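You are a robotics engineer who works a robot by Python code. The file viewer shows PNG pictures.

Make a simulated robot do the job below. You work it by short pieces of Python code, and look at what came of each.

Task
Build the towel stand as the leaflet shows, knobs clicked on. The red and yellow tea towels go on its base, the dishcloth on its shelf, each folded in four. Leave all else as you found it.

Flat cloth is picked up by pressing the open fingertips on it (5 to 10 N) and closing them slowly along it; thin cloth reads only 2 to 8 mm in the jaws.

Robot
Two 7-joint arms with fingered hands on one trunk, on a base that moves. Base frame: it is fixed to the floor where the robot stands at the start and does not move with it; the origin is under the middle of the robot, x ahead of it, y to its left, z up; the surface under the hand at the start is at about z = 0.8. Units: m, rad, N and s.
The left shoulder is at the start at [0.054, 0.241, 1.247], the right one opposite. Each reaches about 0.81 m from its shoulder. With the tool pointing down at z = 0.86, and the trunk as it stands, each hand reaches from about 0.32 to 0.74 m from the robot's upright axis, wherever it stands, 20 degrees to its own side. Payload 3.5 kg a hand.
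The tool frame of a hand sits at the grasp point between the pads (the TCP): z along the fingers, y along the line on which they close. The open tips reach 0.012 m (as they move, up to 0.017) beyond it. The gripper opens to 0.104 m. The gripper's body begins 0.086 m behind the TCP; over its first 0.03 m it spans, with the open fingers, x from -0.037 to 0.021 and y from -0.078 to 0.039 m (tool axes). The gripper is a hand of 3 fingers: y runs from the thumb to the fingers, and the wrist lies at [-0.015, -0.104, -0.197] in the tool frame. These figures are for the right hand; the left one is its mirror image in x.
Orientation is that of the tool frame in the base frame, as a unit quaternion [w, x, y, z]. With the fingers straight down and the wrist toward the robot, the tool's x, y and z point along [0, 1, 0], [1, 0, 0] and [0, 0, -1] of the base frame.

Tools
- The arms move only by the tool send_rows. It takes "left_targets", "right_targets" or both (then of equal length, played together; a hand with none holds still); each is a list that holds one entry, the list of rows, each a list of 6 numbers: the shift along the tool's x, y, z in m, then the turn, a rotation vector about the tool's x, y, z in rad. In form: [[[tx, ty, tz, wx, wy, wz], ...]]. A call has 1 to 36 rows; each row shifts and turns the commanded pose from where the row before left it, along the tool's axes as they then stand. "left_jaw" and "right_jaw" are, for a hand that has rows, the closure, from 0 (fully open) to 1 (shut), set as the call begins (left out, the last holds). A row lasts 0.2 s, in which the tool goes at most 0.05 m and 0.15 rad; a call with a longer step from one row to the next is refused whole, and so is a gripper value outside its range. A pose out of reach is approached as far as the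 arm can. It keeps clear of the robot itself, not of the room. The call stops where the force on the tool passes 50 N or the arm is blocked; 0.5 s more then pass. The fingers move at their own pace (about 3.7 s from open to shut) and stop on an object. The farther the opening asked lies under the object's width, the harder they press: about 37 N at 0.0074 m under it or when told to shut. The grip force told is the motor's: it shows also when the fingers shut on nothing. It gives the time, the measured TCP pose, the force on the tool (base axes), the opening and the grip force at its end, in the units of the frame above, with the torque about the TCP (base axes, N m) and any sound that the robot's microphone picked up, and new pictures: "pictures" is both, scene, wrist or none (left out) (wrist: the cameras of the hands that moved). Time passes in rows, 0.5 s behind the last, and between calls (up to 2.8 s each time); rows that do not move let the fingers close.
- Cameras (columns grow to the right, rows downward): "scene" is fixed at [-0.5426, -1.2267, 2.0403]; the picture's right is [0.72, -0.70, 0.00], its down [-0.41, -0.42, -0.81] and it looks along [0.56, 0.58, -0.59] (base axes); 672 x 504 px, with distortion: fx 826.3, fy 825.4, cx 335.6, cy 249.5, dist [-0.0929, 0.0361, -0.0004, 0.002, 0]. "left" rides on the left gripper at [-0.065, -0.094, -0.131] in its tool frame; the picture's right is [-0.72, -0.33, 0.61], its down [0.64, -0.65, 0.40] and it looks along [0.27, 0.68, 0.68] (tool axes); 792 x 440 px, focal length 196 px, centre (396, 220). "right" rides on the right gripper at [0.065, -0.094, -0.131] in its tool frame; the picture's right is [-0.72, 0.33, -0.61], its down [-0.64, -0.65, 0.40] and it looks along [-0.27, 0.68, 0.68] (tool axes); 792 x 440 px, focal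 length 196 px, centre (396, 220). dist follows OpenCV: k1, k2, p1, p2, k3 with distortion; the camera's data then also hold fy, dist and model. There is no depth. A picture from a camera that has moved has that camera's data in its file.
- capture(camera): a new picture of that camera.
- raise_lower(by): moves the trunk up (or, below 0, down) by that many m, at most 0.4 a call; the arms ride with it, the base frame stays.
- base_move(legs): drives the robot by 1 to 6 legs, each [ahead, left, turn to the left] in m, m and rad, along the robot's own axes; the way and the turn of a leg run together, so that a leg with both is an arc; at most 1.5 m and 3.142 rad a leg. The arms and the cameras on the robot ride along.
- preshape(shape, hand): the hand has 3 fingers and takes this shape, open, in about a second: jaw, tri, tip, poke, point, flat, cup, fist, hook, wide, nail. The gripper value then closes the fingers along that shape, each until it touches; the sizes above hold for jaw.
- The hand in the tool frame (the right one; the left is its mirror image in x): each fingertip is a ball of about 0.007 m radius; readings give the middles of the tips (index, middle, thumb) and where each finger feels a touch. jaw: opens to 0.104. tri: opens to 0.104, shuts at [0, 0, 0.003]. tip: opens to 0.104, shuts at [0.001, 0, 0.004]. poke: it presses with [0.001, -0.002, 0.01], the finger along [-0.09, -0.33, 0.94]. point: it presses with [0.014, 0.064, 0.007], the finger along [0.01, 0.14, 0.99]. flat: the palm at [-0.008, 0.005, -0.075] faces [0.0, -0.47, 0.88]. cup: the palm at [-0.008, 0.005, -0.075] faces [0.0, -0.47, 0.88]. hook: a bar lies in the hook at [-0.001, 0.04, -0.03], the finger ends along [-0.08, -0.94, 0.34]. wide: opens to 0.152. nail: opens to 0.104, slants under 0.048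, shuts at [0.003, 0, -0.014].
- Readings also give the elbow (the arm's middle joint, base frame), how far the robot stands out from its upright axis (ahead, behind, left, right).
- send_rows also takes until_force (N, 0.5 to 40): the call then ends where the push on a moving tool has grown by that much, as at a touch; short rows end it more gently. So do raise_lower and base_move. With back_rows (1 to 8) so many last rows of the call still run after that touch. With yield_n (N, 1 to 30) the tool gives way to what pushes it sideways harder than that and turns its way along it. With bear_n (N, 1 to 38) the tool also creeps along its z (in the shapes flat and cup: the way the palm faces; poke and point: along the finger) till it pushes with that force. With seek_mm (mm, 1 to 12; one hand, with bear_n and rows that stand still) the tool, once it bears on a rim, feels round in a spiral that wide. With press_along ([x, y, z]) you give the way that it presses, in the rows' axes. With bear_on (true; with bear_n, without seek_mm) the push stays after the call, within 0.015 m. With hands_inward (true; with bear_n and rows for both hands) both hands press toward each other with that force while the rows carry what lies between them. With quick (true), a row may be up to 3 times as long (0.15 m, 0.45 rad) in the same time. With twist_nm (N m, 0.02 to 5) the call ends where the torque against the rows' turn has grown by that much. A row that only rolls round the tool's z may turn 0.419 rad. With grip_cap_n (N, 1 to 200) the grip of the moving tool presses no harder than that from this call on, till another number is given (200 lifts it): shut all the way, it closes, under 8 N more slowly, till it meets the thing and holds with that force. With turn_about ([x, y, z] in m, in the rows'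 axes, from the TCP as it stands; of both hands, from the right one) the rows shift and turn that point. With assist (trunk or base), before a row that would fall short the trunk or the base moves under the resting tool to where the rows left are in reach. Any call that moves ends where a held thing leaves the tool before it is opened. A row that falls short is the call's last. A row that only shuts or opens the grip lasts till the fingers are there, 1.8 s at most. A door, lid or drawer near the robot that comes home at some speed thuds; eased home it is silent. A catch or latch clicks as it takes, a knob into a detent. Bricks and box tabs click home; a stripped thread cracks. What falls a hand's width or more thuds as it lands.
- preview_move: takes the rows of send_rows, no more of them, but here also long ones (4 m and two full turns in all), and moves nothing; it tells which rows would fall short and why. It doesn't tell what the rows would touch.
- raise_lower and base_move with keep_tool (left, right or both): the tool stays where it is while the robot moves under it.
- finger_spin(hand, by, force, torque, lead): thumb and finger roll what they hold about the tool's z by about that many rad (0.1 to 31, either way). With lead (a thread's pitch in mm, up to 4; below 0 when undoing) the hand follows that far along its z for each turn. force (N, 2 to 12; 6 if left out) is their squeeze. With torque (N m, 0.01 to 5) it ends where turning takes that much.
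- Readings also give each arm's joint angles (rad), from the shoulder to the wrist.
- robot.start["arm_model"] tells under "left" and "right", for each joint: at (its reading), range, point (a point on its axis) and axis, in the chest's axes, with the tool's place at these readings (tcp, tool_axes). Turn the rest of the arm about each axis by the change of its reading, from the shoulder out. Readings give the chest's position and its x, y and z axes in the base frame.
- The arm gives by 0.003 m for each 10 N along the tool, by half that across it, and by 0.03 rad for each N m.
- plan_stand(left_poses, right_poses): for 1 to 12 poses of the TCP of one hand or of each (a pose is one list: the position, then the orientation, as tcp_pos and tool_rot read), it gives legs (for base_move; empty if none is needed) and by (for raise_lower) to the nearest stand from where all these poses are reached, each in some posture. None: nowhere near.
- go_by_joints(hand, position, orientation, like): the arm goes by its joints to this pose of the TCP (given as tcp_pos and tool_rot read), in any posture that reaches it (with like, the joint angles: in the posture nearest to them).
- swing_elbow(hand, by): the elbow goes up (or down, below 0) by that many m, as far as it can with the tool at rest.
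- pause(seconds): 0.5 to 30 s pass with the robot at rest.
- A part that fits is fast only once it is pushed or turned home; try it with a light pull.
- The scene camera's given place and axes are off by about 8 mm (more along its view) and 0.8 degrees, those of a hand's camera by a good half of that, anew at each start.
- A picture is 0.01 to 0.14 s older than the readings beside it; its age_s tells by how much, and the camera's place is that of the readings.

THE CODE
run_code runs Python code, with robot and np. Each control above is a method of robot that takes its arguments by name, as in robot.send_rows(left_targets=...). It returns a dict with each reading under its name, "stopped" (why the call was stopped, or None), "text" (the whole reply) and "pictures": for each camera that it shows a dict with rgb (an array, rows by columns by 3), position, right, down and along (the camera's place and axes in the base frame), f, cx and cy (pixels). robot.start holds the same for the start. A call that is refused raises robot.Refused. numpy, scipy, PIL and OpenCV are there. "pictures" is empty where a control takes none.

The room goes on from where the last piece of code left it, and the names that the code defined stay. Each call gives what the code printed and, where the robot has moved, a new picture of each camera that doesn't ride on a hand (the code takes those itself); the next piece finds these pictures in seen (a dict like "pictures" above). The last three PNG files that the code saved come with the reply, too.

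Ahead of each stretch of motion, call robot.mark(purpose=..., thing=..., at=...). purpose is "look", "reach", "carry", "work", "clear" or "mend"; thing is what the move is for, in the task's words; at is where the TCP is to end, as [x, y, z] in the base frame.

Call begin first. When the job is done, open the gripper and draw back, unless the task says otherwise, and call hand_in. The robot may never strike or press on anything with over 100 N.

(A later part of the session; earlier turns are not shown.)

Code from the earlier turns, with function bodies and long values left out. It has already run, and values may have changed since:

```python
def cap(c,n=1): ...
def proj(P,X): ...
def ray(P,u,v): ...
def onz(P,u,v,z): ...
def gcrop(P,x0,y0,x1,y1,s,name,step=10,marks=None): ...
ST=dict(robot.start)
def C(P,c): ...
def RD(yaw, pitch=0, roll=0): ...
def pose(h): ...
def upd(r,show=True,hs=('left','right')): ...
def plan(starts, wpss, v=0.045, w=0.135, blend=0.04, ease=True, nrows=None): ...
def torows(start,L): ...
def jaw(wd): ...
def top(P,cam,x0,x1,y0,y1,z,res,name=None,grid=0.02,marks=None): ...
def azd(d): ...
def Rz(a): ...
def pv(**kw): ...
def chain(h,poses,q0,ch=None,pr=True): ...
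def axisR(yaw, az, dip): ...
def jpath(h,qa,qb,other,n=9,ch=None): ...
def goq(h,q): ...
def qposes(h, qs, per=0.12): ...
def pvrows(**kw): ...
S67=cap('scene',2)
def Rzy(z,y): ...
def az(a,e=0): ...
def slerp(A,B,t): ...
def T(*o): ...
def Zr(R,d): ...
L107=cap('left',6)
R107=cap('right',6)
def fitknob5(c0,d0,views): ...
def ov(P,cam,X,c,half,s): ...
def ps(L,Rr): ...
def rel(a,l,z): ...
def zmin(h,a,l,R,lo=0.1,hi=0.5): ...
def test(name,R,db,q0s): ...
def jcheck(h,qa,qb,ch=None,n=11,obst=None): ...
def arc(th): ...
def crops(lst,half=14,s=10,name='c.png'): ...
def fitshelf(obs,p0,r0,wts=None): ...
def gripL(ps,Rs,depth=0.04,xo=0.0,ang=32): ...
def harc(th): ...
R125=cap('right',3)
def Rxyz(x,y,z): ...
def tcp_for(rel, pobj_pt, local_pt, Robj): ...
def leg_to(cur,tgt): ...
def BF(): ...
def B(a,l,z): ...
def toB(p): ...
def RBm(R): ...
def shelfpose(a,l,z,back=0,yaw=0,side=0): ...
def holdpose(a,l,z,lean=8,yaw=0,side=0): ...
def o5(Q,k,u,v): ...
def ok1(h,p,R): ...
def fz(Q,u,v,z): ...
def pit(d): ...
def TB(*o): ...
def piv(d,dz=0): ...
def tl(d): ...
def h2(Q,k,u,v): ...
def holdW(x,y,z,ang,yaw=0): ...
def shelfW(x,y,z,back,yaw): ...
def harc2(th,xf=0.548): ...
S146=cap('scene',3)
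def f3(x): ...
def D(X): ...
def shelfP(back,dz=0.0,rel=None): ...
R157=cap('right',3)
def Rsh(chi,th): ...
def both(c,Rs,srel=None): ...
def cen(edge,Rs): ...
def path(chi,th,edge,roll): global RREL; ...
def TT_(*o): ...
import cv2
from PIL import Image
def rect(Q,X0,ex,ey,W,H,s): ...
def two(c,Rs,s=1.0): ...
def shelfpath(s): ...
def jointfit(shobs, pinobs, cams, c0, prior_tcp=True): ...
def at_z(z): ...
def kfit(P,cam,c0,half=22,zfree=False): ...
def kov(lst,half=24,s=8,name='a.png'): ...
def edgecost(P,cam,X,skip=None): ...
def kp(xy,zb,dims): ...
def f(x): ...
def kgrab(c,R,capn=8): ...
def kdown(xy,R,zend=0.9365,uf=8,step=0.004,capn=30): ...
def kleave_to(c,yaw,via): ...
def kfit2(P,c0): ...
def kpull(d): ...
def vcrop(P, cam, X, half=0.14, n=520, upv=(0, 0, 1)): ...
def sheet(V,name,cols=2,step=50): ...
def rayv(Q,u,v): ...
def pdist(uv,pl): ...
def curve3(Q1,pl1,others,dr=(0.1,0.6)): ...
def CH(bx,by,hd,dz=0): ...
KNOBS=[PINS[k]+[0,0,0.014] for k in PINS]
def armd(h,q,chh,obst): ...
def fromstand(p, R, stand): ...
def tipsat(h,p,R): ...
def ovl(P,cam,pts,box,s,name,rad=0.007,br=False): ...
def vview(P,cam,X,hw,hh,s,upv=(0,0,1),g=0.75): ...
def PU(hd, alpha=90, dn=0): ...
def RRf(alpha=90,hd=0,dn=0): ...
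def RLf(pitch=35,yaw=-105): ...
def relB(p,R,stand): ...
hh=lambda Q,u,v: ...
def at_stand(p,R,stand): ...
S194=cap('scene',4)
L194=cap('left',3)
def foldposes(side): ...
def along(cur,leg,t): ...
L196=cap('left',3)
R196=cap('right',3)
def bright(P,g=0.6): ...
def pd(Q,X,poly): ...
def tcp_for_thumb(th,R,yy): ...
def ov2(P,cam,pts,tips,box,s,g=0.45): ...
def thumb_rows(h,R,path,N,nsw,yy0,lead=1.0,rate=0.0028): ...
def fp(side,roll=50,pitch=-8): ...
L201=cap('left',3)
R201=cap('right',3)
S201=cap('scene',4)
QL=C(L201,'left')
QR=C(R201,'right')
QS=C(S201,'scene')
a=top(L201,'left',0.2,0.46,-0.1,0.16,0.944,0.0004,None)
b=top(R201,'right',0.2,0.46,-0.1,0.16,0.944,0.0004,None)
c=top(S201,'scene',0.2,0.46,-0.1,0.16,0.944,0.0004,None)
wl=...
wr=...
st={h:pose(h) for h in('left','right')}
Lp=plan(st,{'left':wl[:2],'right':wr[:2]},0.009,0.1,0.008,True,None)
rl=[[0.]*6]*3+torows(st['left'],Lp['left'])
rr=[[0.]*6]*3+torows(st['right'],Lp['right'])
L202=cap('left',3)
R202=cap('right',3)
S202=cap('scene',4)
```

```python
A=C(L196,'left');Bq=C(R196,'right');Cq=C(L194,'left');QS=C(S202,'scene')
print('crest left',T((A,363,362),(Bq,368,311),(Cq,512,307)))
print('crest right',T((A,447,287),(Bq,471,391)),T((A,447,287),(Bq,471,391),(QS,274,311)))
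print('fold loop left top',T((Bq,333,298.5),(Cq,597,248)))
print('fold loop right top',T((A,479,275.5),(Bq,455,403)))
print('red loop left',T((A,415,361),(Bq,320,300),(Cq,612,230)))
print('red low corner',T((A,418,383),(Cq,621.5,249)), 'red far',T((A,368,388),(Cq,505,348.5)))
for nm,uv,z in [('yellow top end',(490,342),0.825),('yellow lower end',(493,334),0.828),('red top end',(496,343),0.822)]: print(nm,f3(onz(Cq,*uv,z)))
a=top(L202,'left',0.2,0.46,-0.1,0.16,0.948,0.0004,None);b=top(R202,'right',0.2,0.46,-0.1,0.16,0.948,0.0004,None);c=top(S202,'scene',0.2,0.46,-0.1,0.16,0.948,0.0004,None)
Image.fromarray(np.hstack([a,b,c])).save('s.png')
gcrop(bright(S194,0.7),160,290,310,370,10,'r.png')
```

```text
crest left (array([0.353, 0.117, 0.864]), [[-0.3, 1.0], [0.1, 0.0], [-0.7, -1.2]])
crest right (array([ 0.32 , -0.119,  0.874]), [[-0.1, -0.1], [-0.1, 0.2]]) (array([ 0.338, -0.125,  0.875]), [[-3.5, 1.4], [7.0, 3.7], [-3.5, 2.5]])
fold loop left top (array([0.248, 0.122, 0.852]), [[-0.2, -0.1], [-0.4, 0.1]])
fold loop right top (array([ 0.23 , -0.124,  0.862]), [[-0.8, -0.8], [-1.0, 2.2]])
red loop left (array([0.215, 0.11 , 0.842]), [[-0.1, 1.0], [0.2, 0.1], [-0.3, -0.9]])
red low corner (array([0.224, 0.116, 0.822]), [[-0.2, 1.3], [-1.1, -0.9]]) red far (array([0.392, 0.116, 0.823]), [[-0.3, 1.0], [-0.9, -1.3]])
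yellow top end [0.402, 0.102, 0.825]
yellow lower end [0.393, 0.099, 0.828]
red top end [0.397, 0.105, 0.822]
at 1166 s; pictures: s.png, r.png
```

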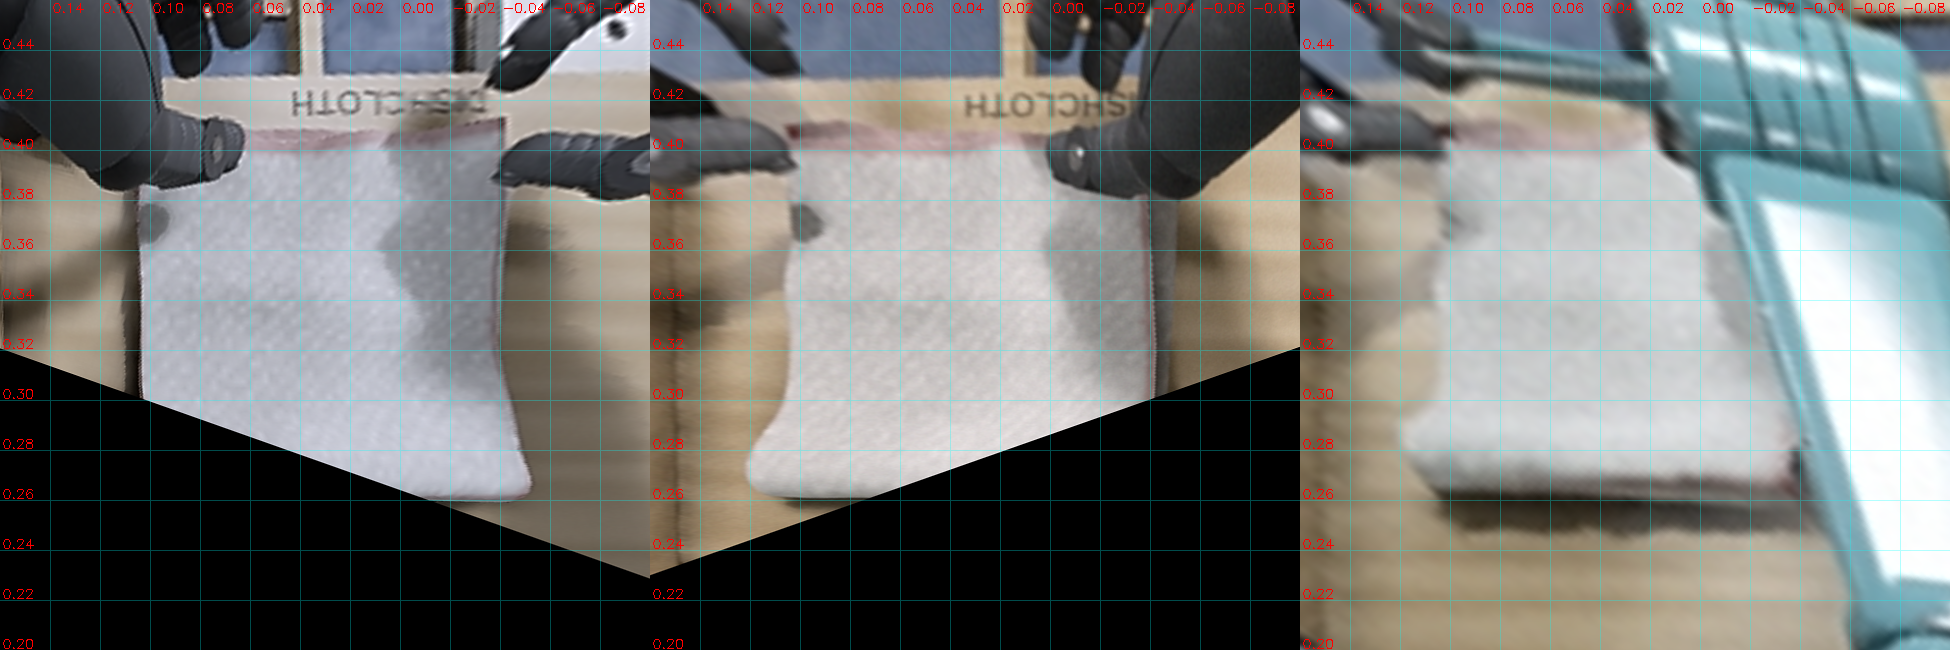

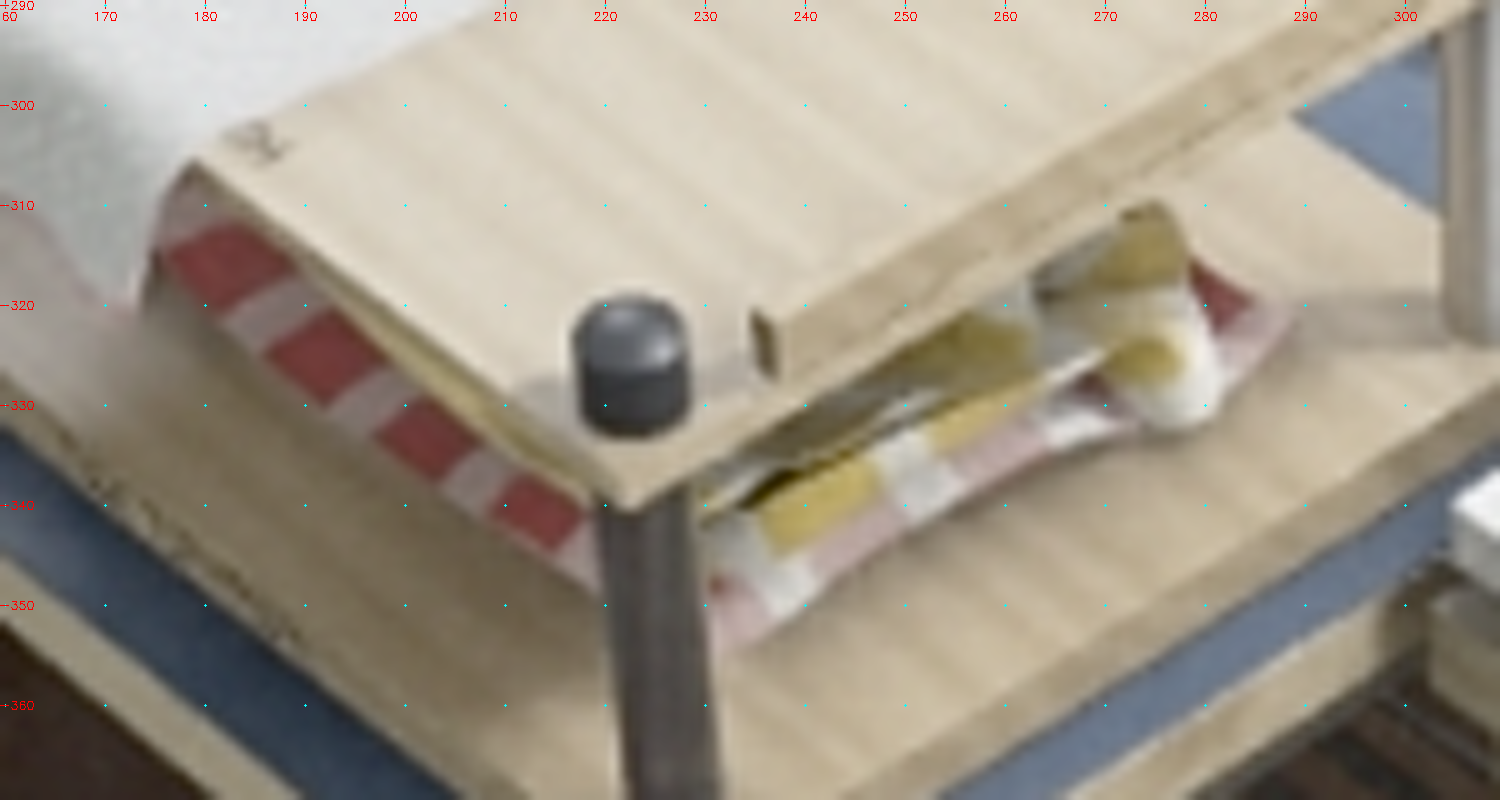

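```python
import re
names=sorted([k for k in globals() if re.fullmatch(r'S\d+[a-z]?',k) and isinstance(globals()[k],dict) and 'rgb' in globals()[k]],key=lambda s:int(re.findall(r'\d+',s)[0]))
print(names)
sel=[n for n in names if 100<=int(re.findall(r'\d+',n)[0])<=175]
tiles=[]
for n in sel[:64]:
    a=globals()[n]['rgb'][220:400,120:340].copy();cv2.putText(a,n,(3,14),0,0.5,(255,0,0),2);tiles.append(a)
while len(tiles)%8: tiles.append(np.zeros_like(tiles[0]))
Image.fromarray(np.vstack([np.hstack(tiles[i:i+8]) for i in range(0,len(tiles),8)])).save('s.png')
```

```text
['S0', 'S1', 'S3', 'S4', 'S5', 'S7', 'S8', 'S9', 'S10', 'S12', 'S13', 'S14', 'S15', 'S16', 'S17', 'S18', 'S20', 'S21', 'S22', 'S24', 'S25', 'S26', 'S27', 'S28', 'S29', 'S29b', 'S30', 'S30b', 'S31', 'S32', 'S33', 'S34', 'S38', 'S39', 'S40', 'S43', 'S44', 'S45', 'S46', 'S47', 'S49', 'S50', 'S51', 'S52', 'S53', 'S54', 'S55', 'S57', 'S61', 'S63', 'S64', 'S65', 'S66', 'S67', 'S70', 'S71', 'S72', 'S74', 'S76', 'S77', 'S80', 'S81', 'S82', 'S87', 'S88', 'S89', 'S90', 'S91', 'S92', 'S93', 'S94', 'S95', 'S96', 'S97', 'S98', 'S99', 'S100', 'S102', 'S104', 'S105', 'S106', 'S107', 'S110', 'S111', 'S112', 'S114', 'S116', 'S117', 'S118', 'S120', 'S122', 'S124', 'S125', 'S126', 'S127', 'S128', 'S143', 'S144', 'S145', 'S146', 'S147', 'S155', 'S157', 'S158', 'S159', 'S160', 'S161', 'S162', 'S163', 'S164', 'S166', 'S172', 'S179', 'S180', 'S181', 'S185', 'S186', 'S189', 'S190', 'S191', 'S192', 'S193', 'S194', 'S195', 'S197', 'S199', 'S200', 'S201', 'S202']
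at 1166 s; pictures: s.png
```

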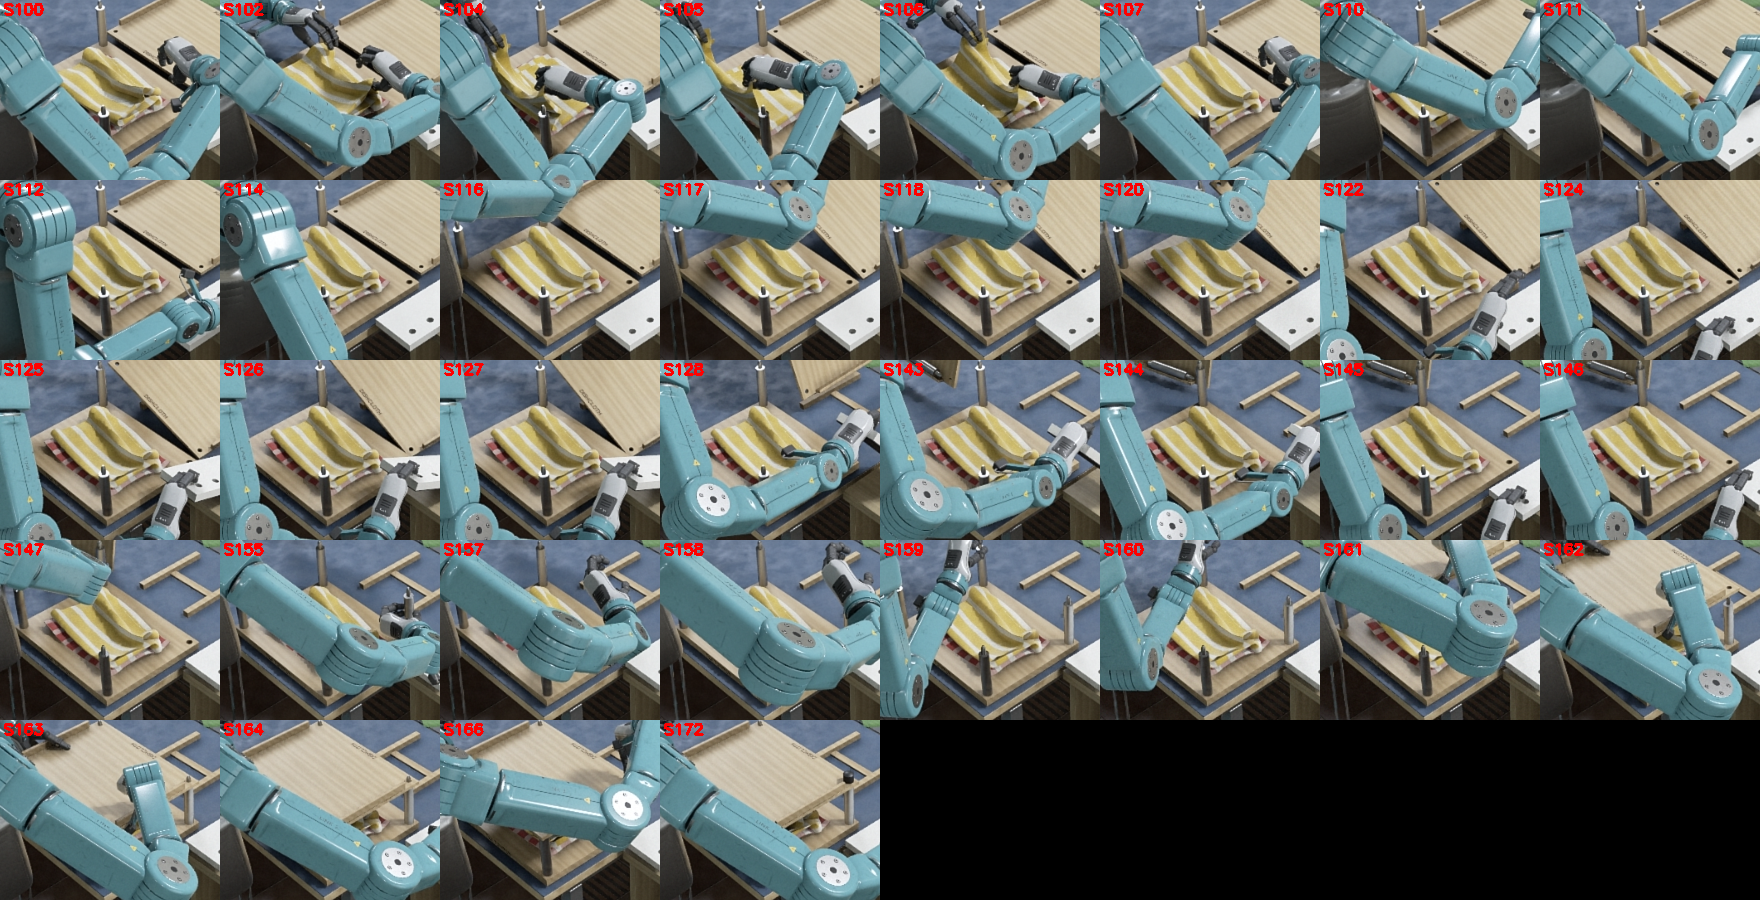

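```python
acc=np.mean([globals()[n]['rgb'].astype(float) for n in('S122','S124','S145','S146')],0).round().astype(np.uint8)
P=dict(S146);P['rgb']=acc
gcrop(P,145,250,305,365,9,'s.png')
nm=[k for k in globals() if re.fullmatch(r'[LR]\d+[a-z]?',k) and isinstance(globals()[k],dict) and 'rgb' in globals()[k] and 107<=int(re.findall(r'\d+',k)[0])<=162]
tiles=[];keep=[]
for n in sorted(nm,key=lambda s:int(re.findall(r'\d+',s)[0])):
    Pn=globals()[n];Q=C(Pn,'left' if n[0]=='L' else 'right');uv,z=proj(Q,[0.33,-0.05,0.85]);u,v=uv[0]
    if z[0]>0.05 and 0<u<792 and 0<v<440:
        a=cv2.resize(Pn['rgb'],(317,176),interpolation=cv2.INTER_AREA).copy();cv2.putText(a,n,(3,14),0,0.5,(255,0,0),2);tiles.append(a);keep.append(n)
tiles=tiles[:42]
while len(tiles)%6: tiles.append(np.zeros_like(tiles[0]))
Image.fromarray(np.vstack([np.hstack(tiles[i:i+6]) for i in range(0,len(tiles),6)])).save('r.png');print(keep)
```

```text
['L107', 'R107', 'L115', 'L117', 'L118', 'L119', 'L120', 'L121', 'R122', 'L122', 'R123', 'R124', 'R125', 'R126', 'L126', 'R127', 'L127', 'R128', 'L142', 'R142', 'L143', 'R143', 'R145', 'R155', 'R156', 'R157', 'R158', 'L159', 'L160', 'R161', 'L161', 'R162', 'L162']
at 1166 s; pictures: s.png, r.png
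```

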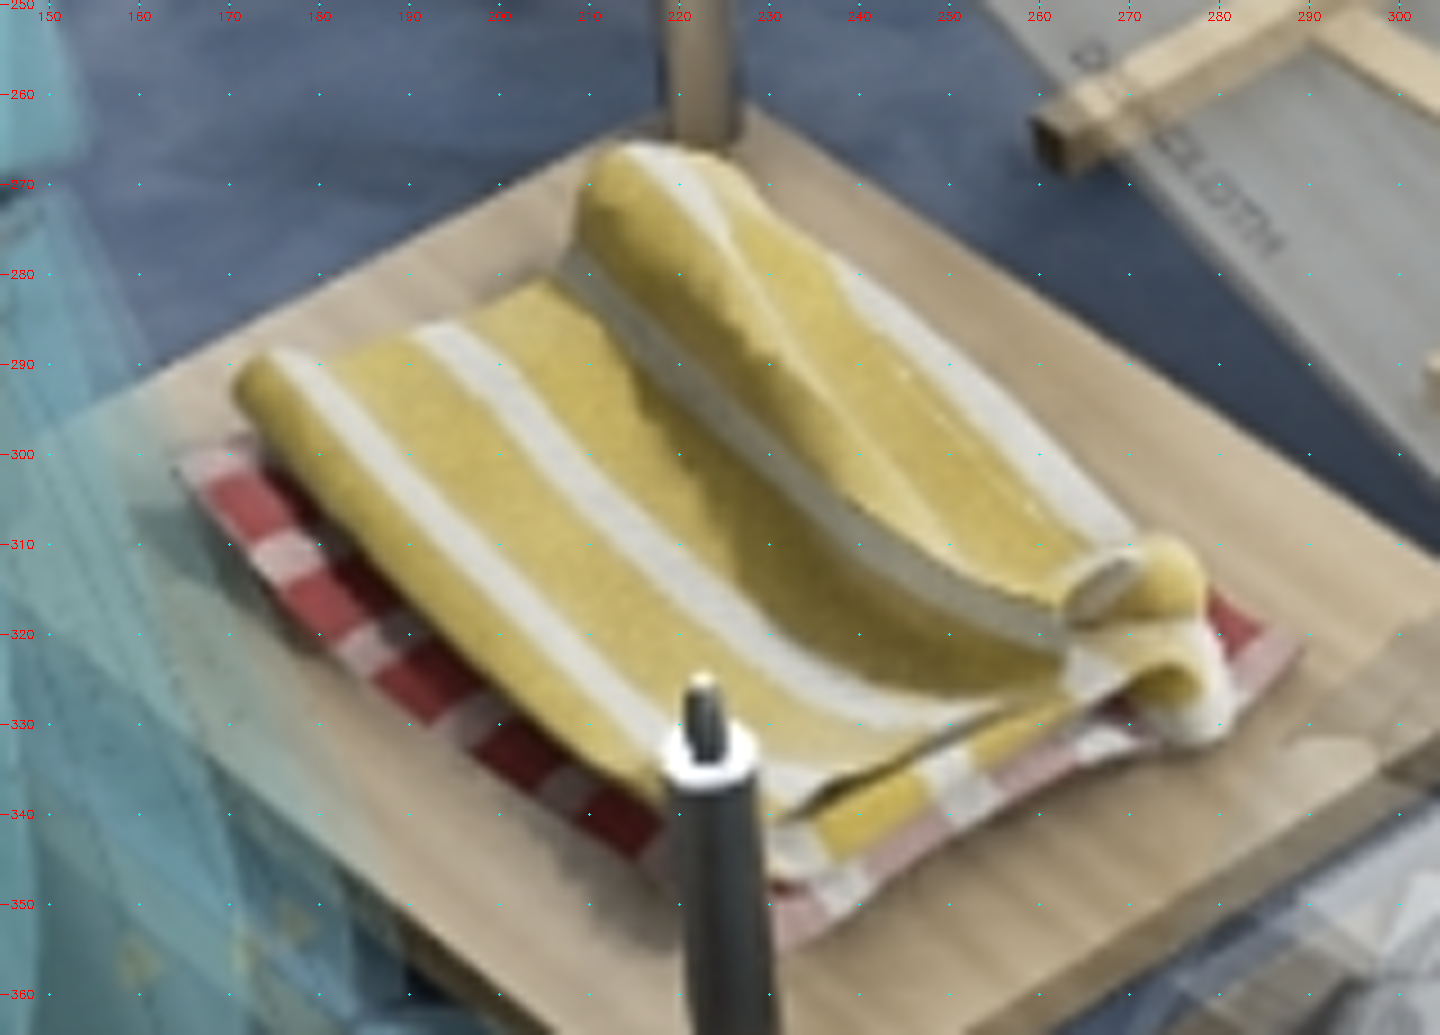

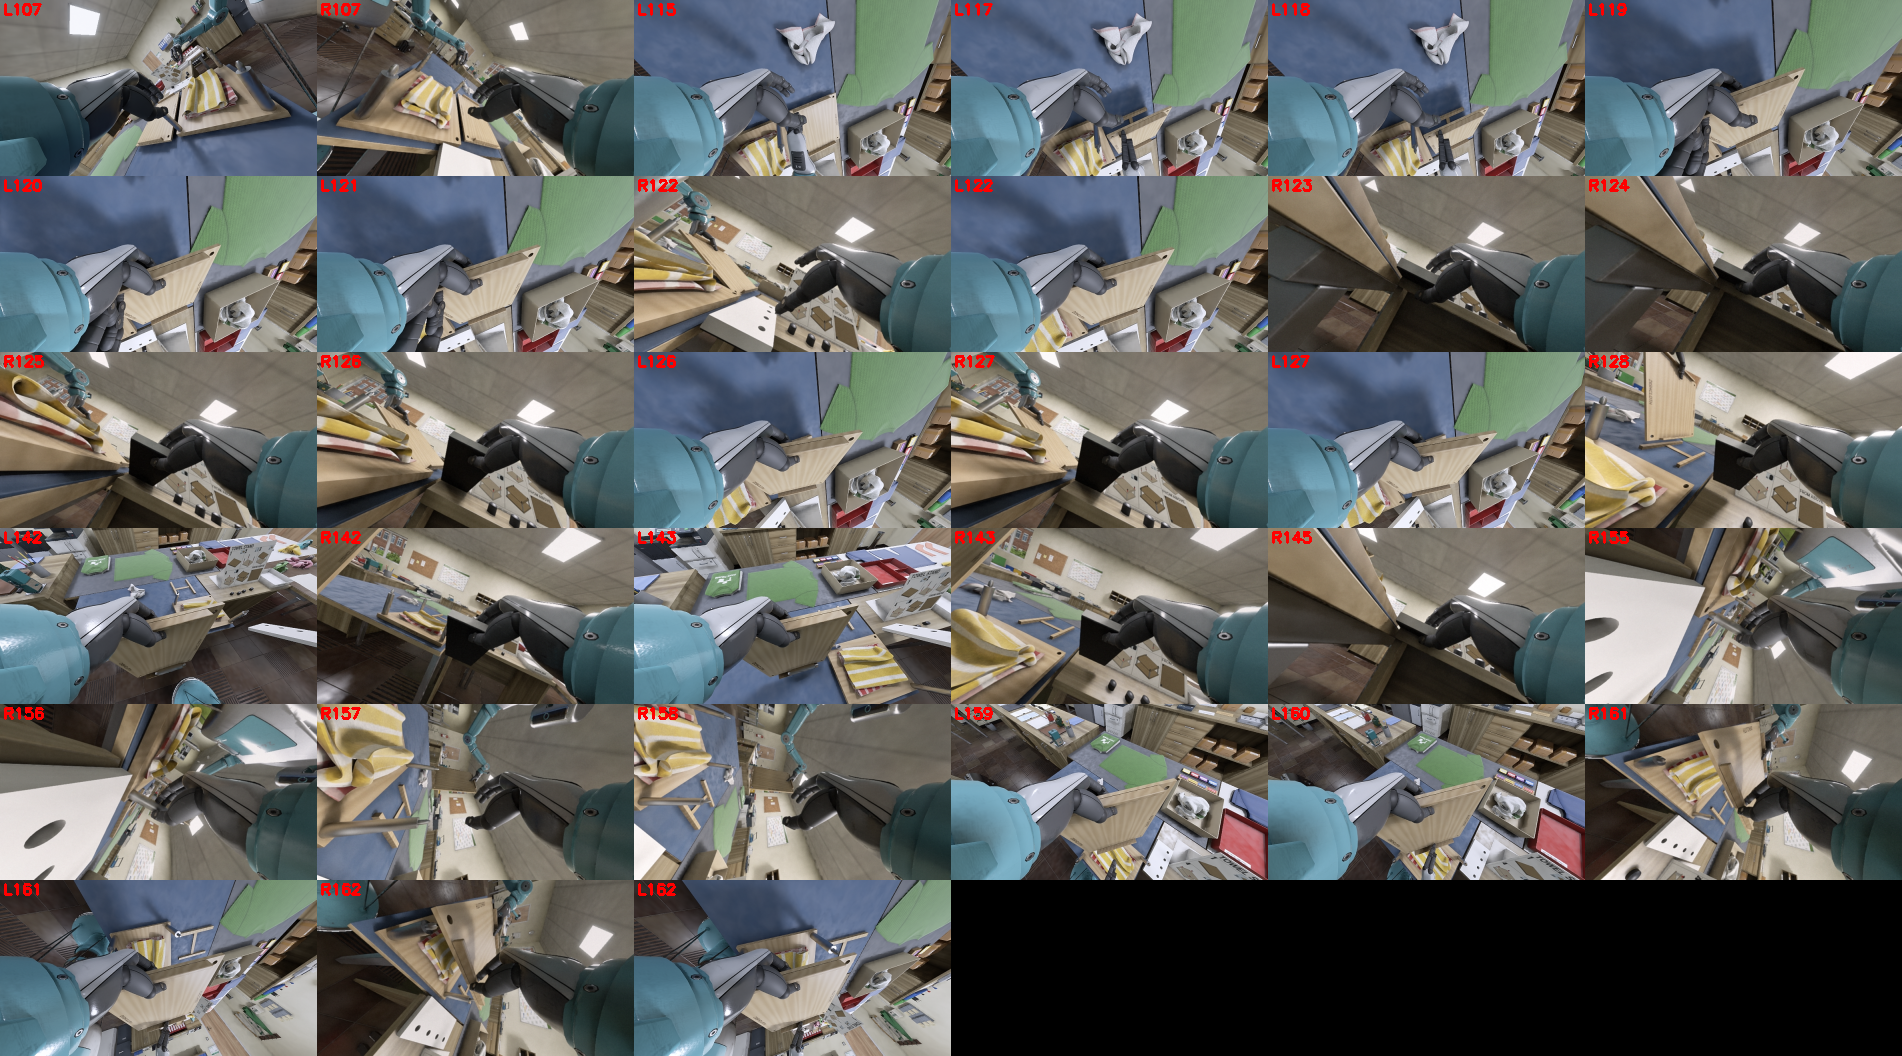

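```python
gcrop(R125,0,20,300,280,5,'l.png',step=20);gcrop(R157,0,0,300,280,4,'r.png',step=20);gcrop(R107,130,90,350,310,6,'s.png',step=20)
```

```text
at 1166 s; pictures: l.png, r.png, s.png
```

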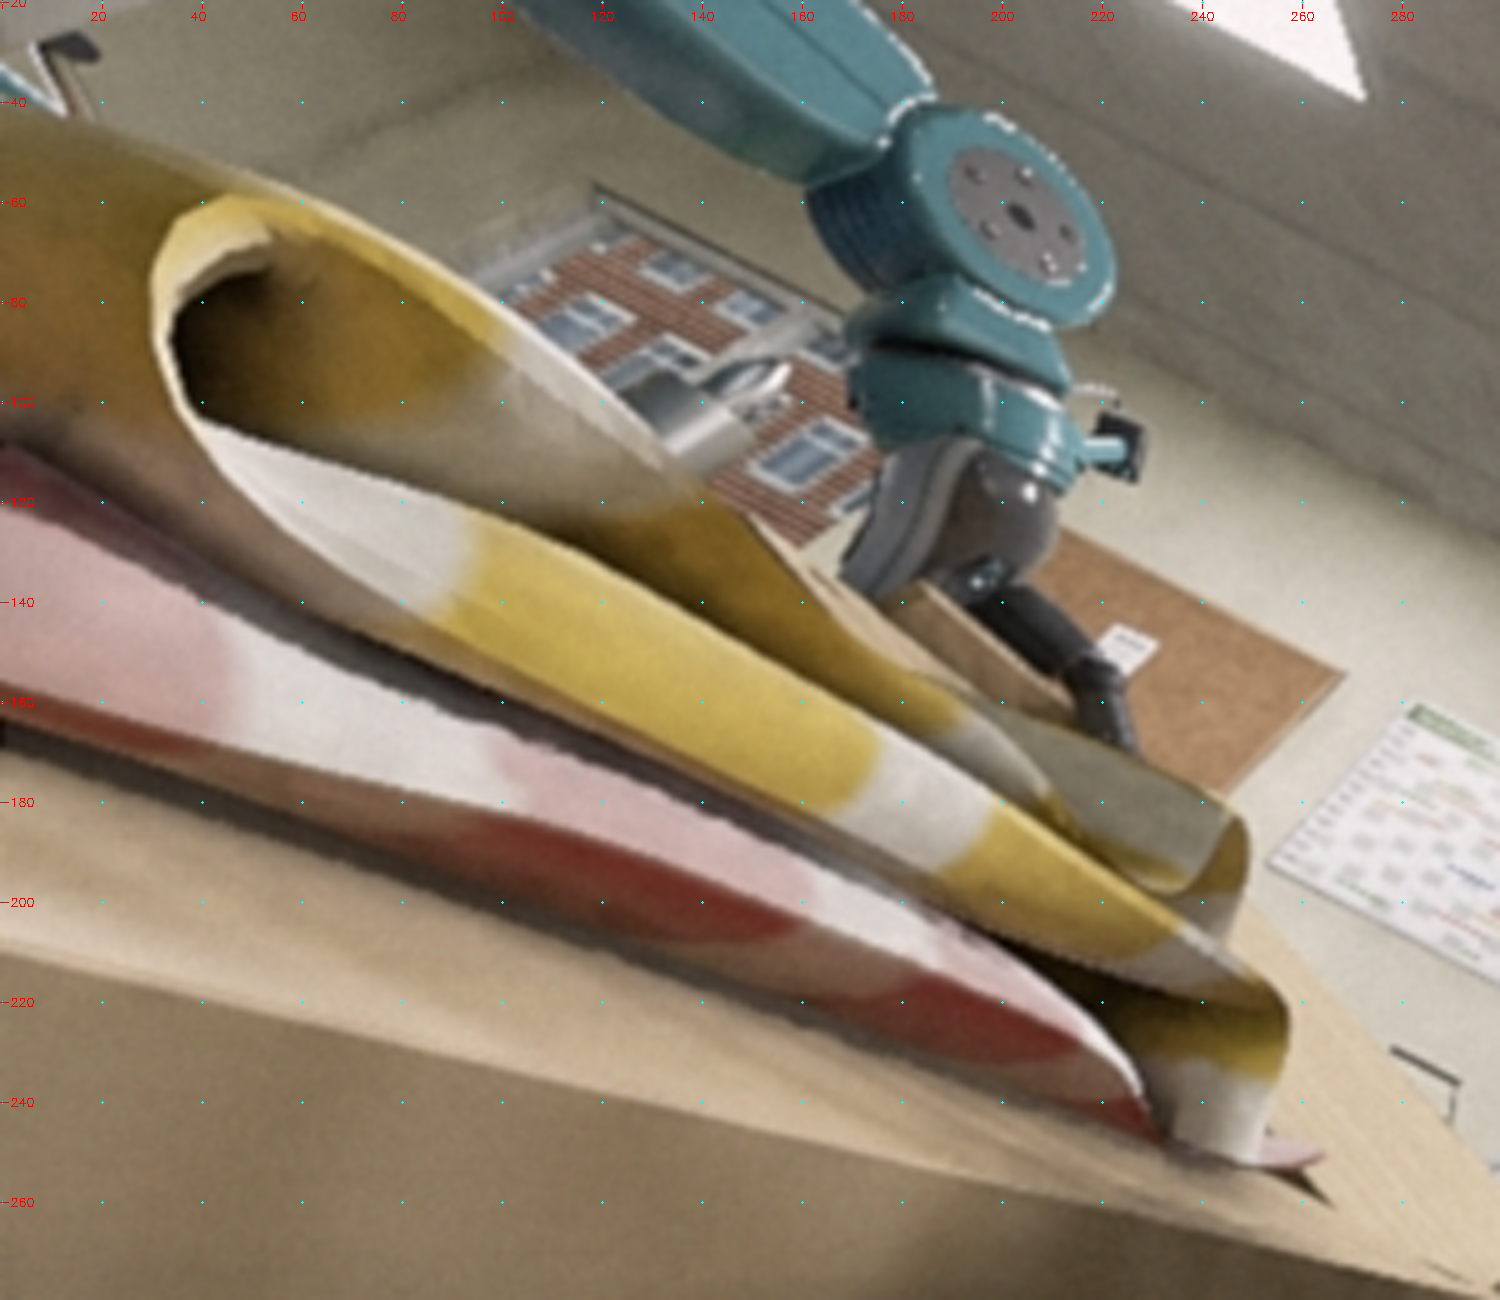

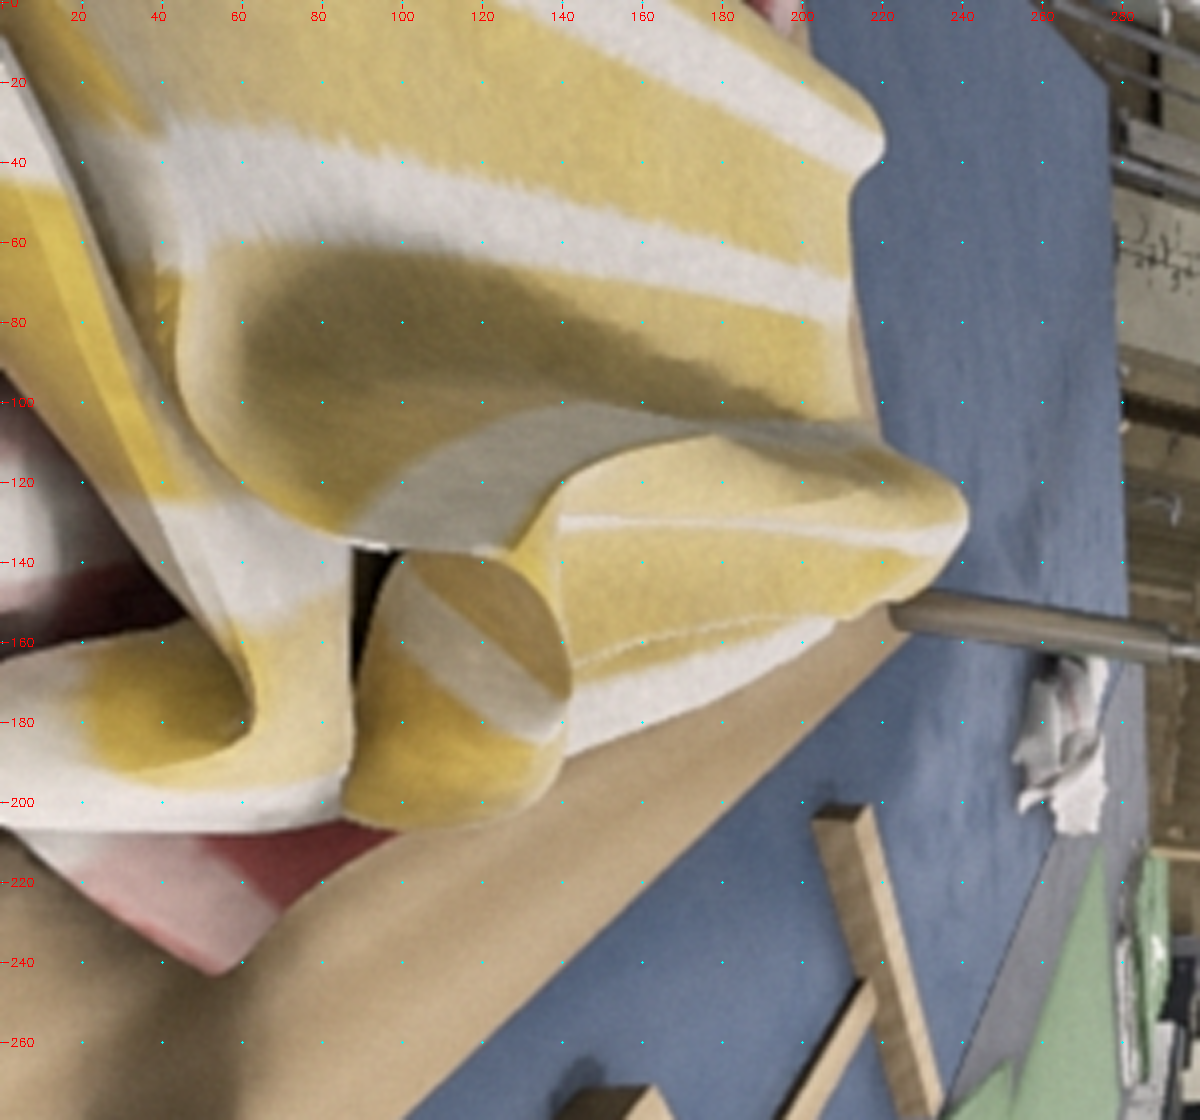

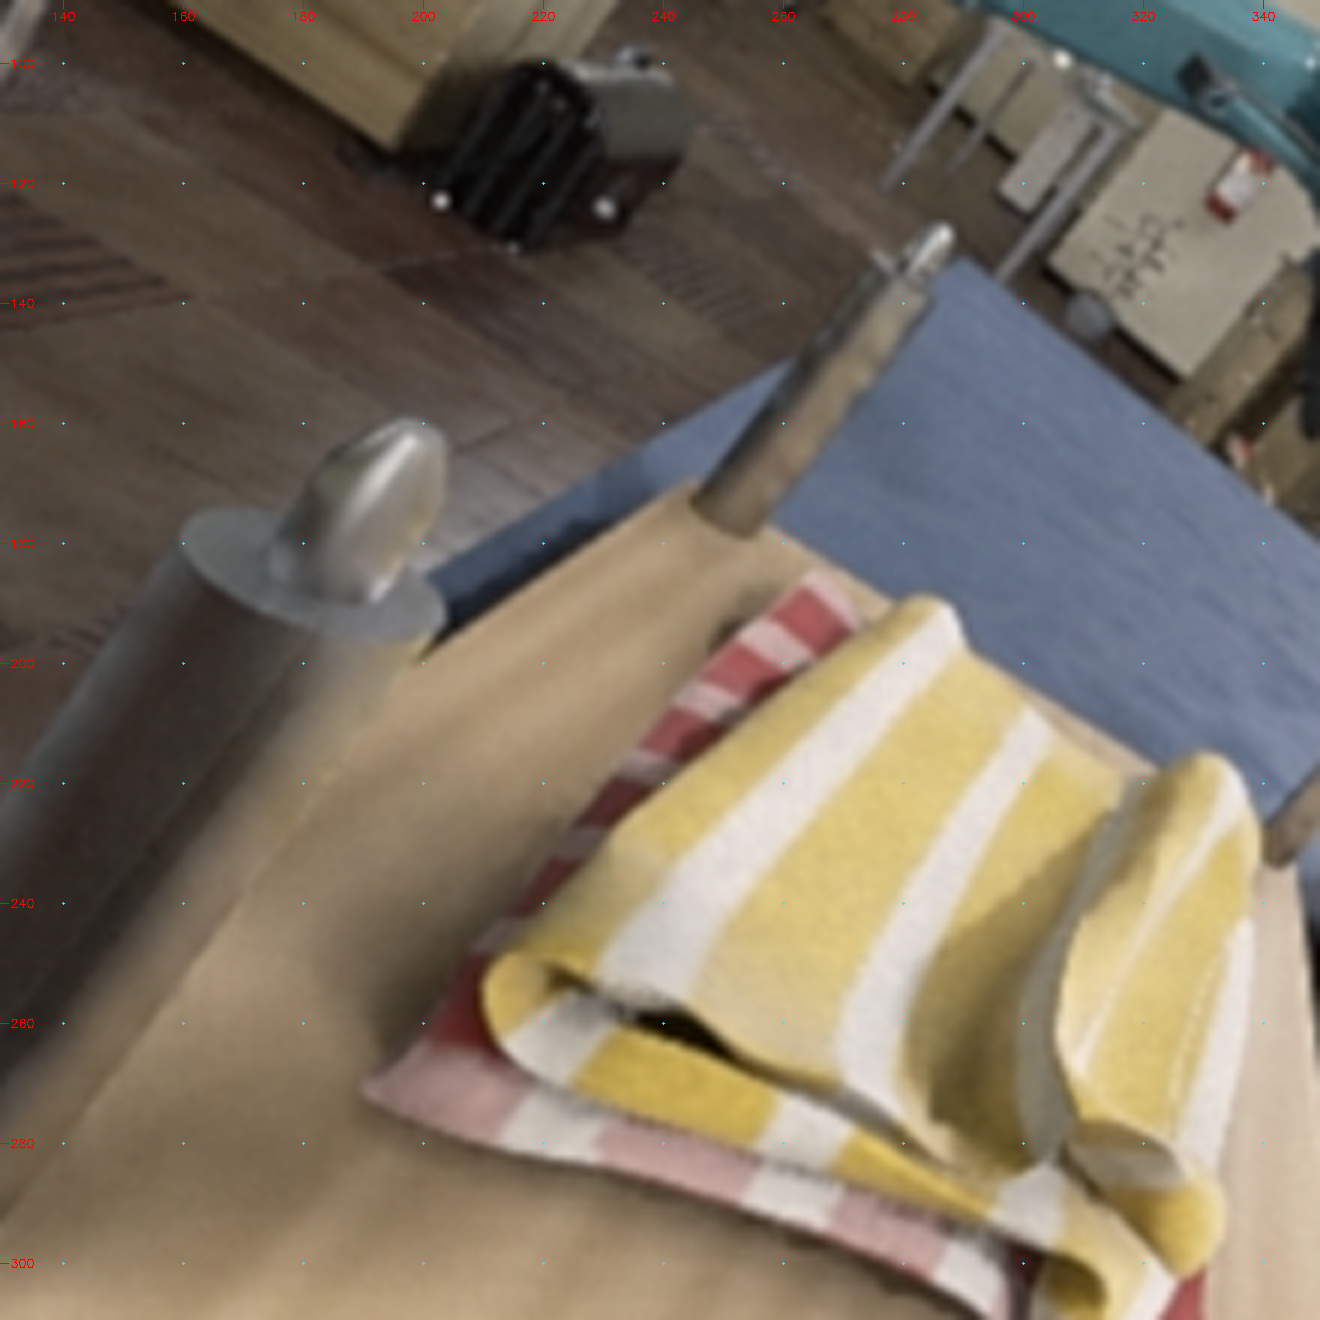

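```python
sel=[n for n in names if int(re.findall(r'\d+',n)[0]) in (0,) or 50<=int(re.findall(r'\d+',n)[0])<=107]
tiles=[]
for n in sel:
    a=cv2.resize(globals()[n]['rgb'][100:420,0:400],(275,220),interpolation=cv2.INTER_AREA).copy();cv2.putText(a,n,(3,14),0,0.5,(255,0,0),2);tiles.append(a)
while len(tiles)%7: tiles.append(np.zeros_like(tiles[0]))
Image.fromarray(np.vstack([np.hstack(tiles[i:i+7]) for i in range(0,len(tiles),7)])).save('s.png')
```

```text
at 1166 s; pictures: s.png
```

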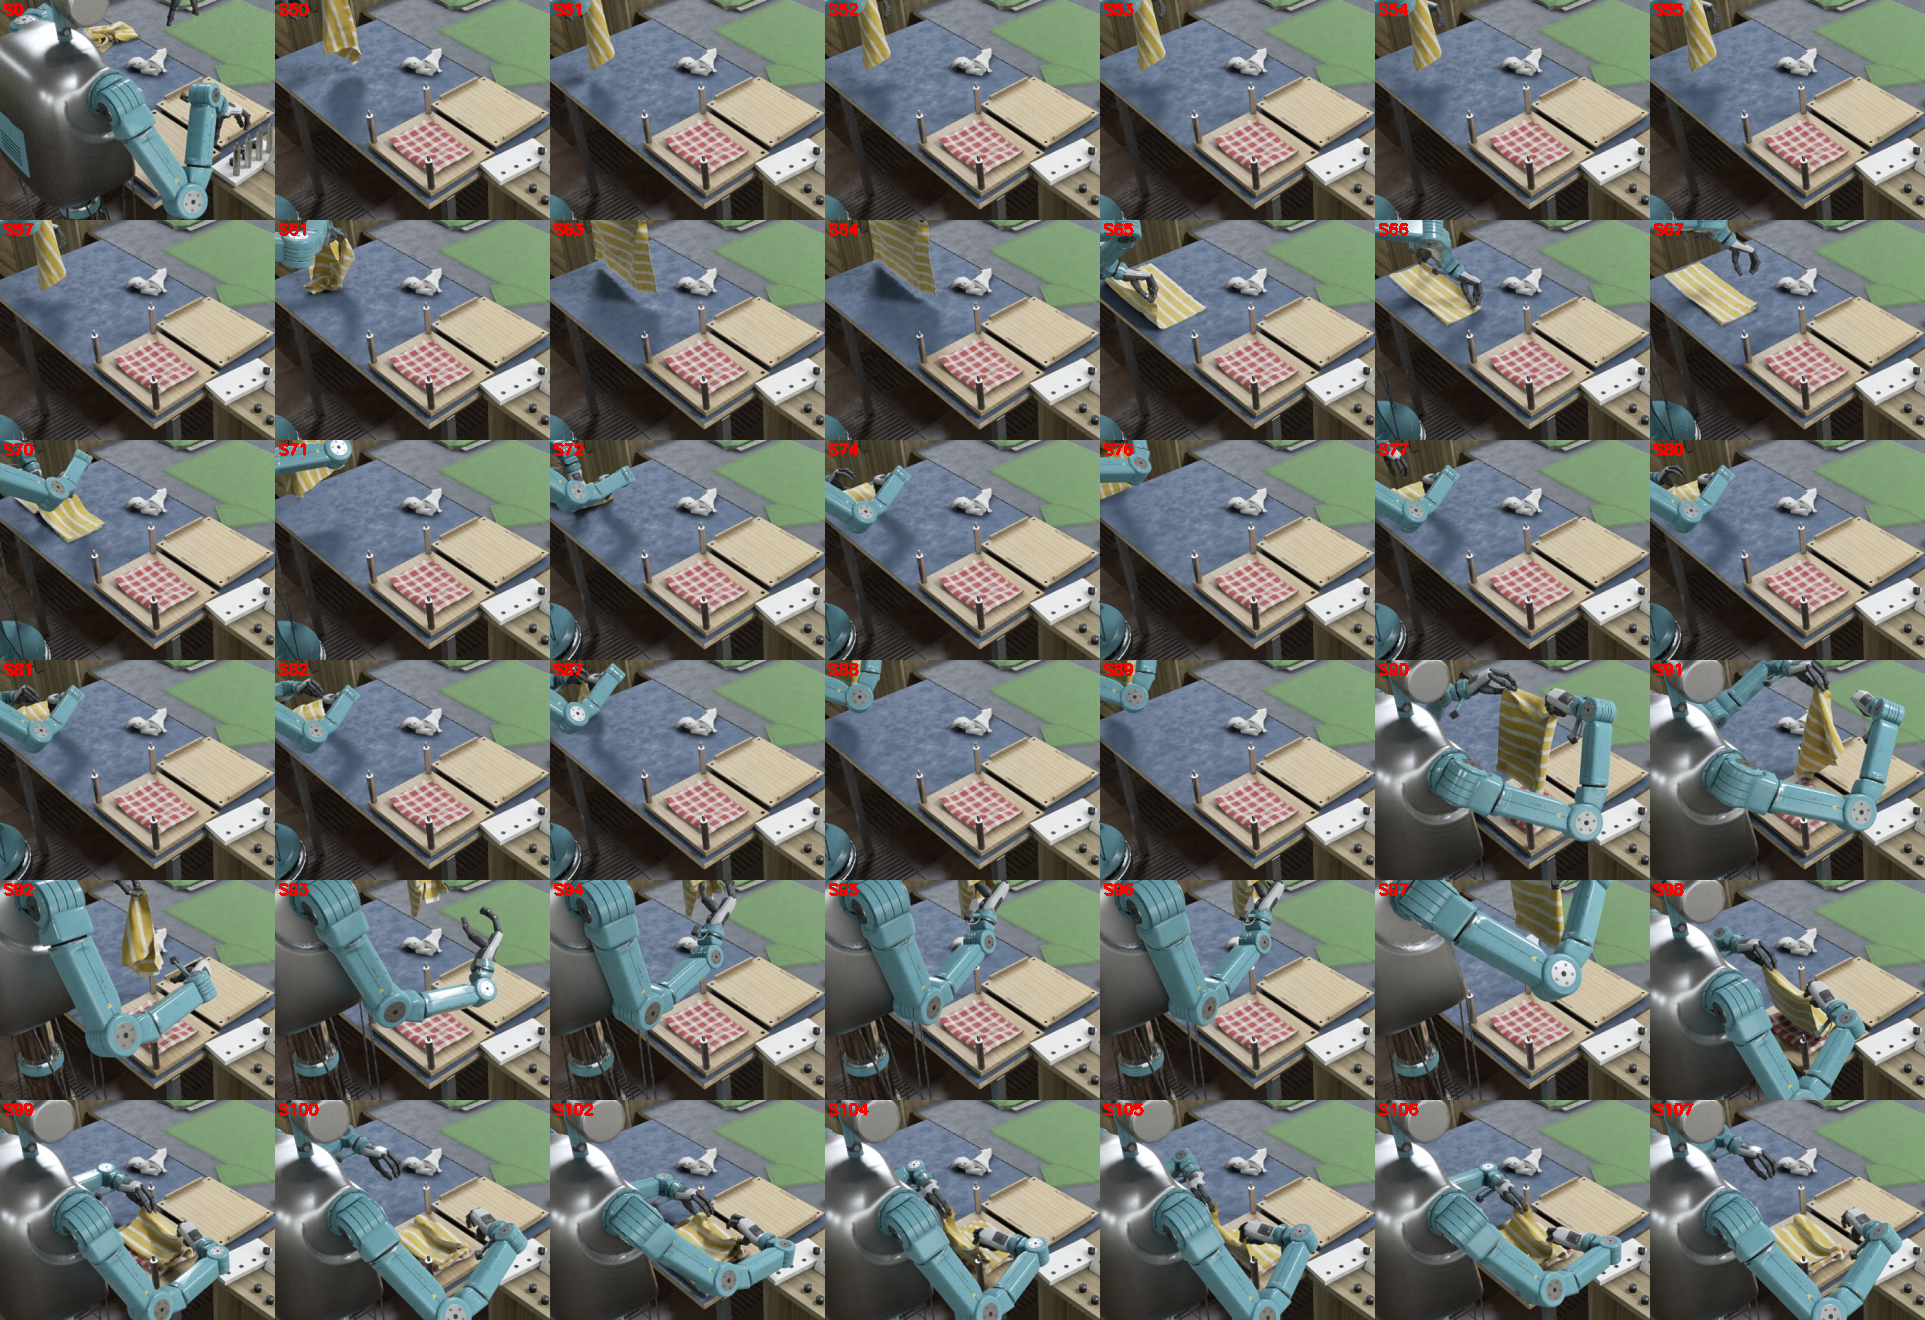

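```python
a=top(S67,'scene',0.15,0.55,0.35,1.05,0.806,0.0007,'s.png',0.05)
Cq=C(L194,'left')
def ony(Q,u,v,y):
    d=ray(Q,u,v);p=np.array(Q['position']);return p+d*(y-p[1])/d[1]
topE=[(607,253),(603,247),(596,248),(590,254),(586,265),(577,275),(566,286),(556,295),(545,304),(533,310),(526,310),(519,307.5),(513,306.5),(508,309),(502,317),(497,325),(493,332),(490,341)]
botE=[(607,253),(605,259),(598,267),(588,274),(576,281),(566,287),(556,295),(545,304),(533,310),(522,312),(512,318),(505,326),(497,333)]
for nm,E in(('top',topE),('bot',botE)):
    for y in(0.116,0.108):
        X=np.array([ony(Cq,u,v,y) for u,v in E]);print(nm,y,'len %.3f'%np.linalg.norm(np.diff(X,axis=0),axis=1).sum(),[(round(float(x[0]),3),round(float(x[2]),3)) for x in X])
gcrop(L107,400,130,640,310,6,'l.png',step=20)
```

```text
top 0.116 len 0.194 [(0.238, 0.829), (0.238, 0.839), (0.244, 0.845), (0.253, 0.844), (0.263, 0.836), (0.277, 0.834), (0.294, 0.832), (0.309, 0.832), (0.324, 0.832), (0.339, 0.837), (0.345, 0.844), (0.348, 0.853), (0.352, 0.86), (0.358, 0.862), (0.369, 0.859), (0.379, 0.855), (0.388, 0.851), (0.398, 0.844)]
top 0.108 len 0.203 [(0.232, 0.818), (0.232, 0.829), (0.239, 0.834), (0.248, 0.834), (0.259, 0.825), (0.274, 0.823), (0.291, 0.821), (0.306, 0.821), (0.323, 0.821), (0.338, 0.827), (0.344, 0.834), (0.348, 0.843), (0.352, 0.85), (0.358, 0.852), (0.369, 0.849), (0.38, 0.845), (0.39, 0.841), (0.4, 0.834)]
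bot 0.116 len 0.155 [(0.238, 0.829), (0.243, 0.824), (0.254, 0.822), (0.267, 0.824), (0.282, 0.828), (0.295, 0.831), (0.309, 0.832), (0.324, 0.832), (0.339, 0.837), (0.349, 0.846), (0.362, 0.849), (0.374, 0.846), (0.386, 0.847)]
bot 0.108 len 0.163 [(0.232, 0.818), (0.238, 0.813), (0.249, 0.811), (0.263, 0.813), (0.279, 0.817), (0.292, 0.82), (0.306, 0.821), (0.323, 0.821), (0.338, 0.827), (0.349, 0.835), (0.362, 0.838), (0.375, 0.836), (0.387, 0.836)]
at 1166 s; pictures: s.png, l.png
```

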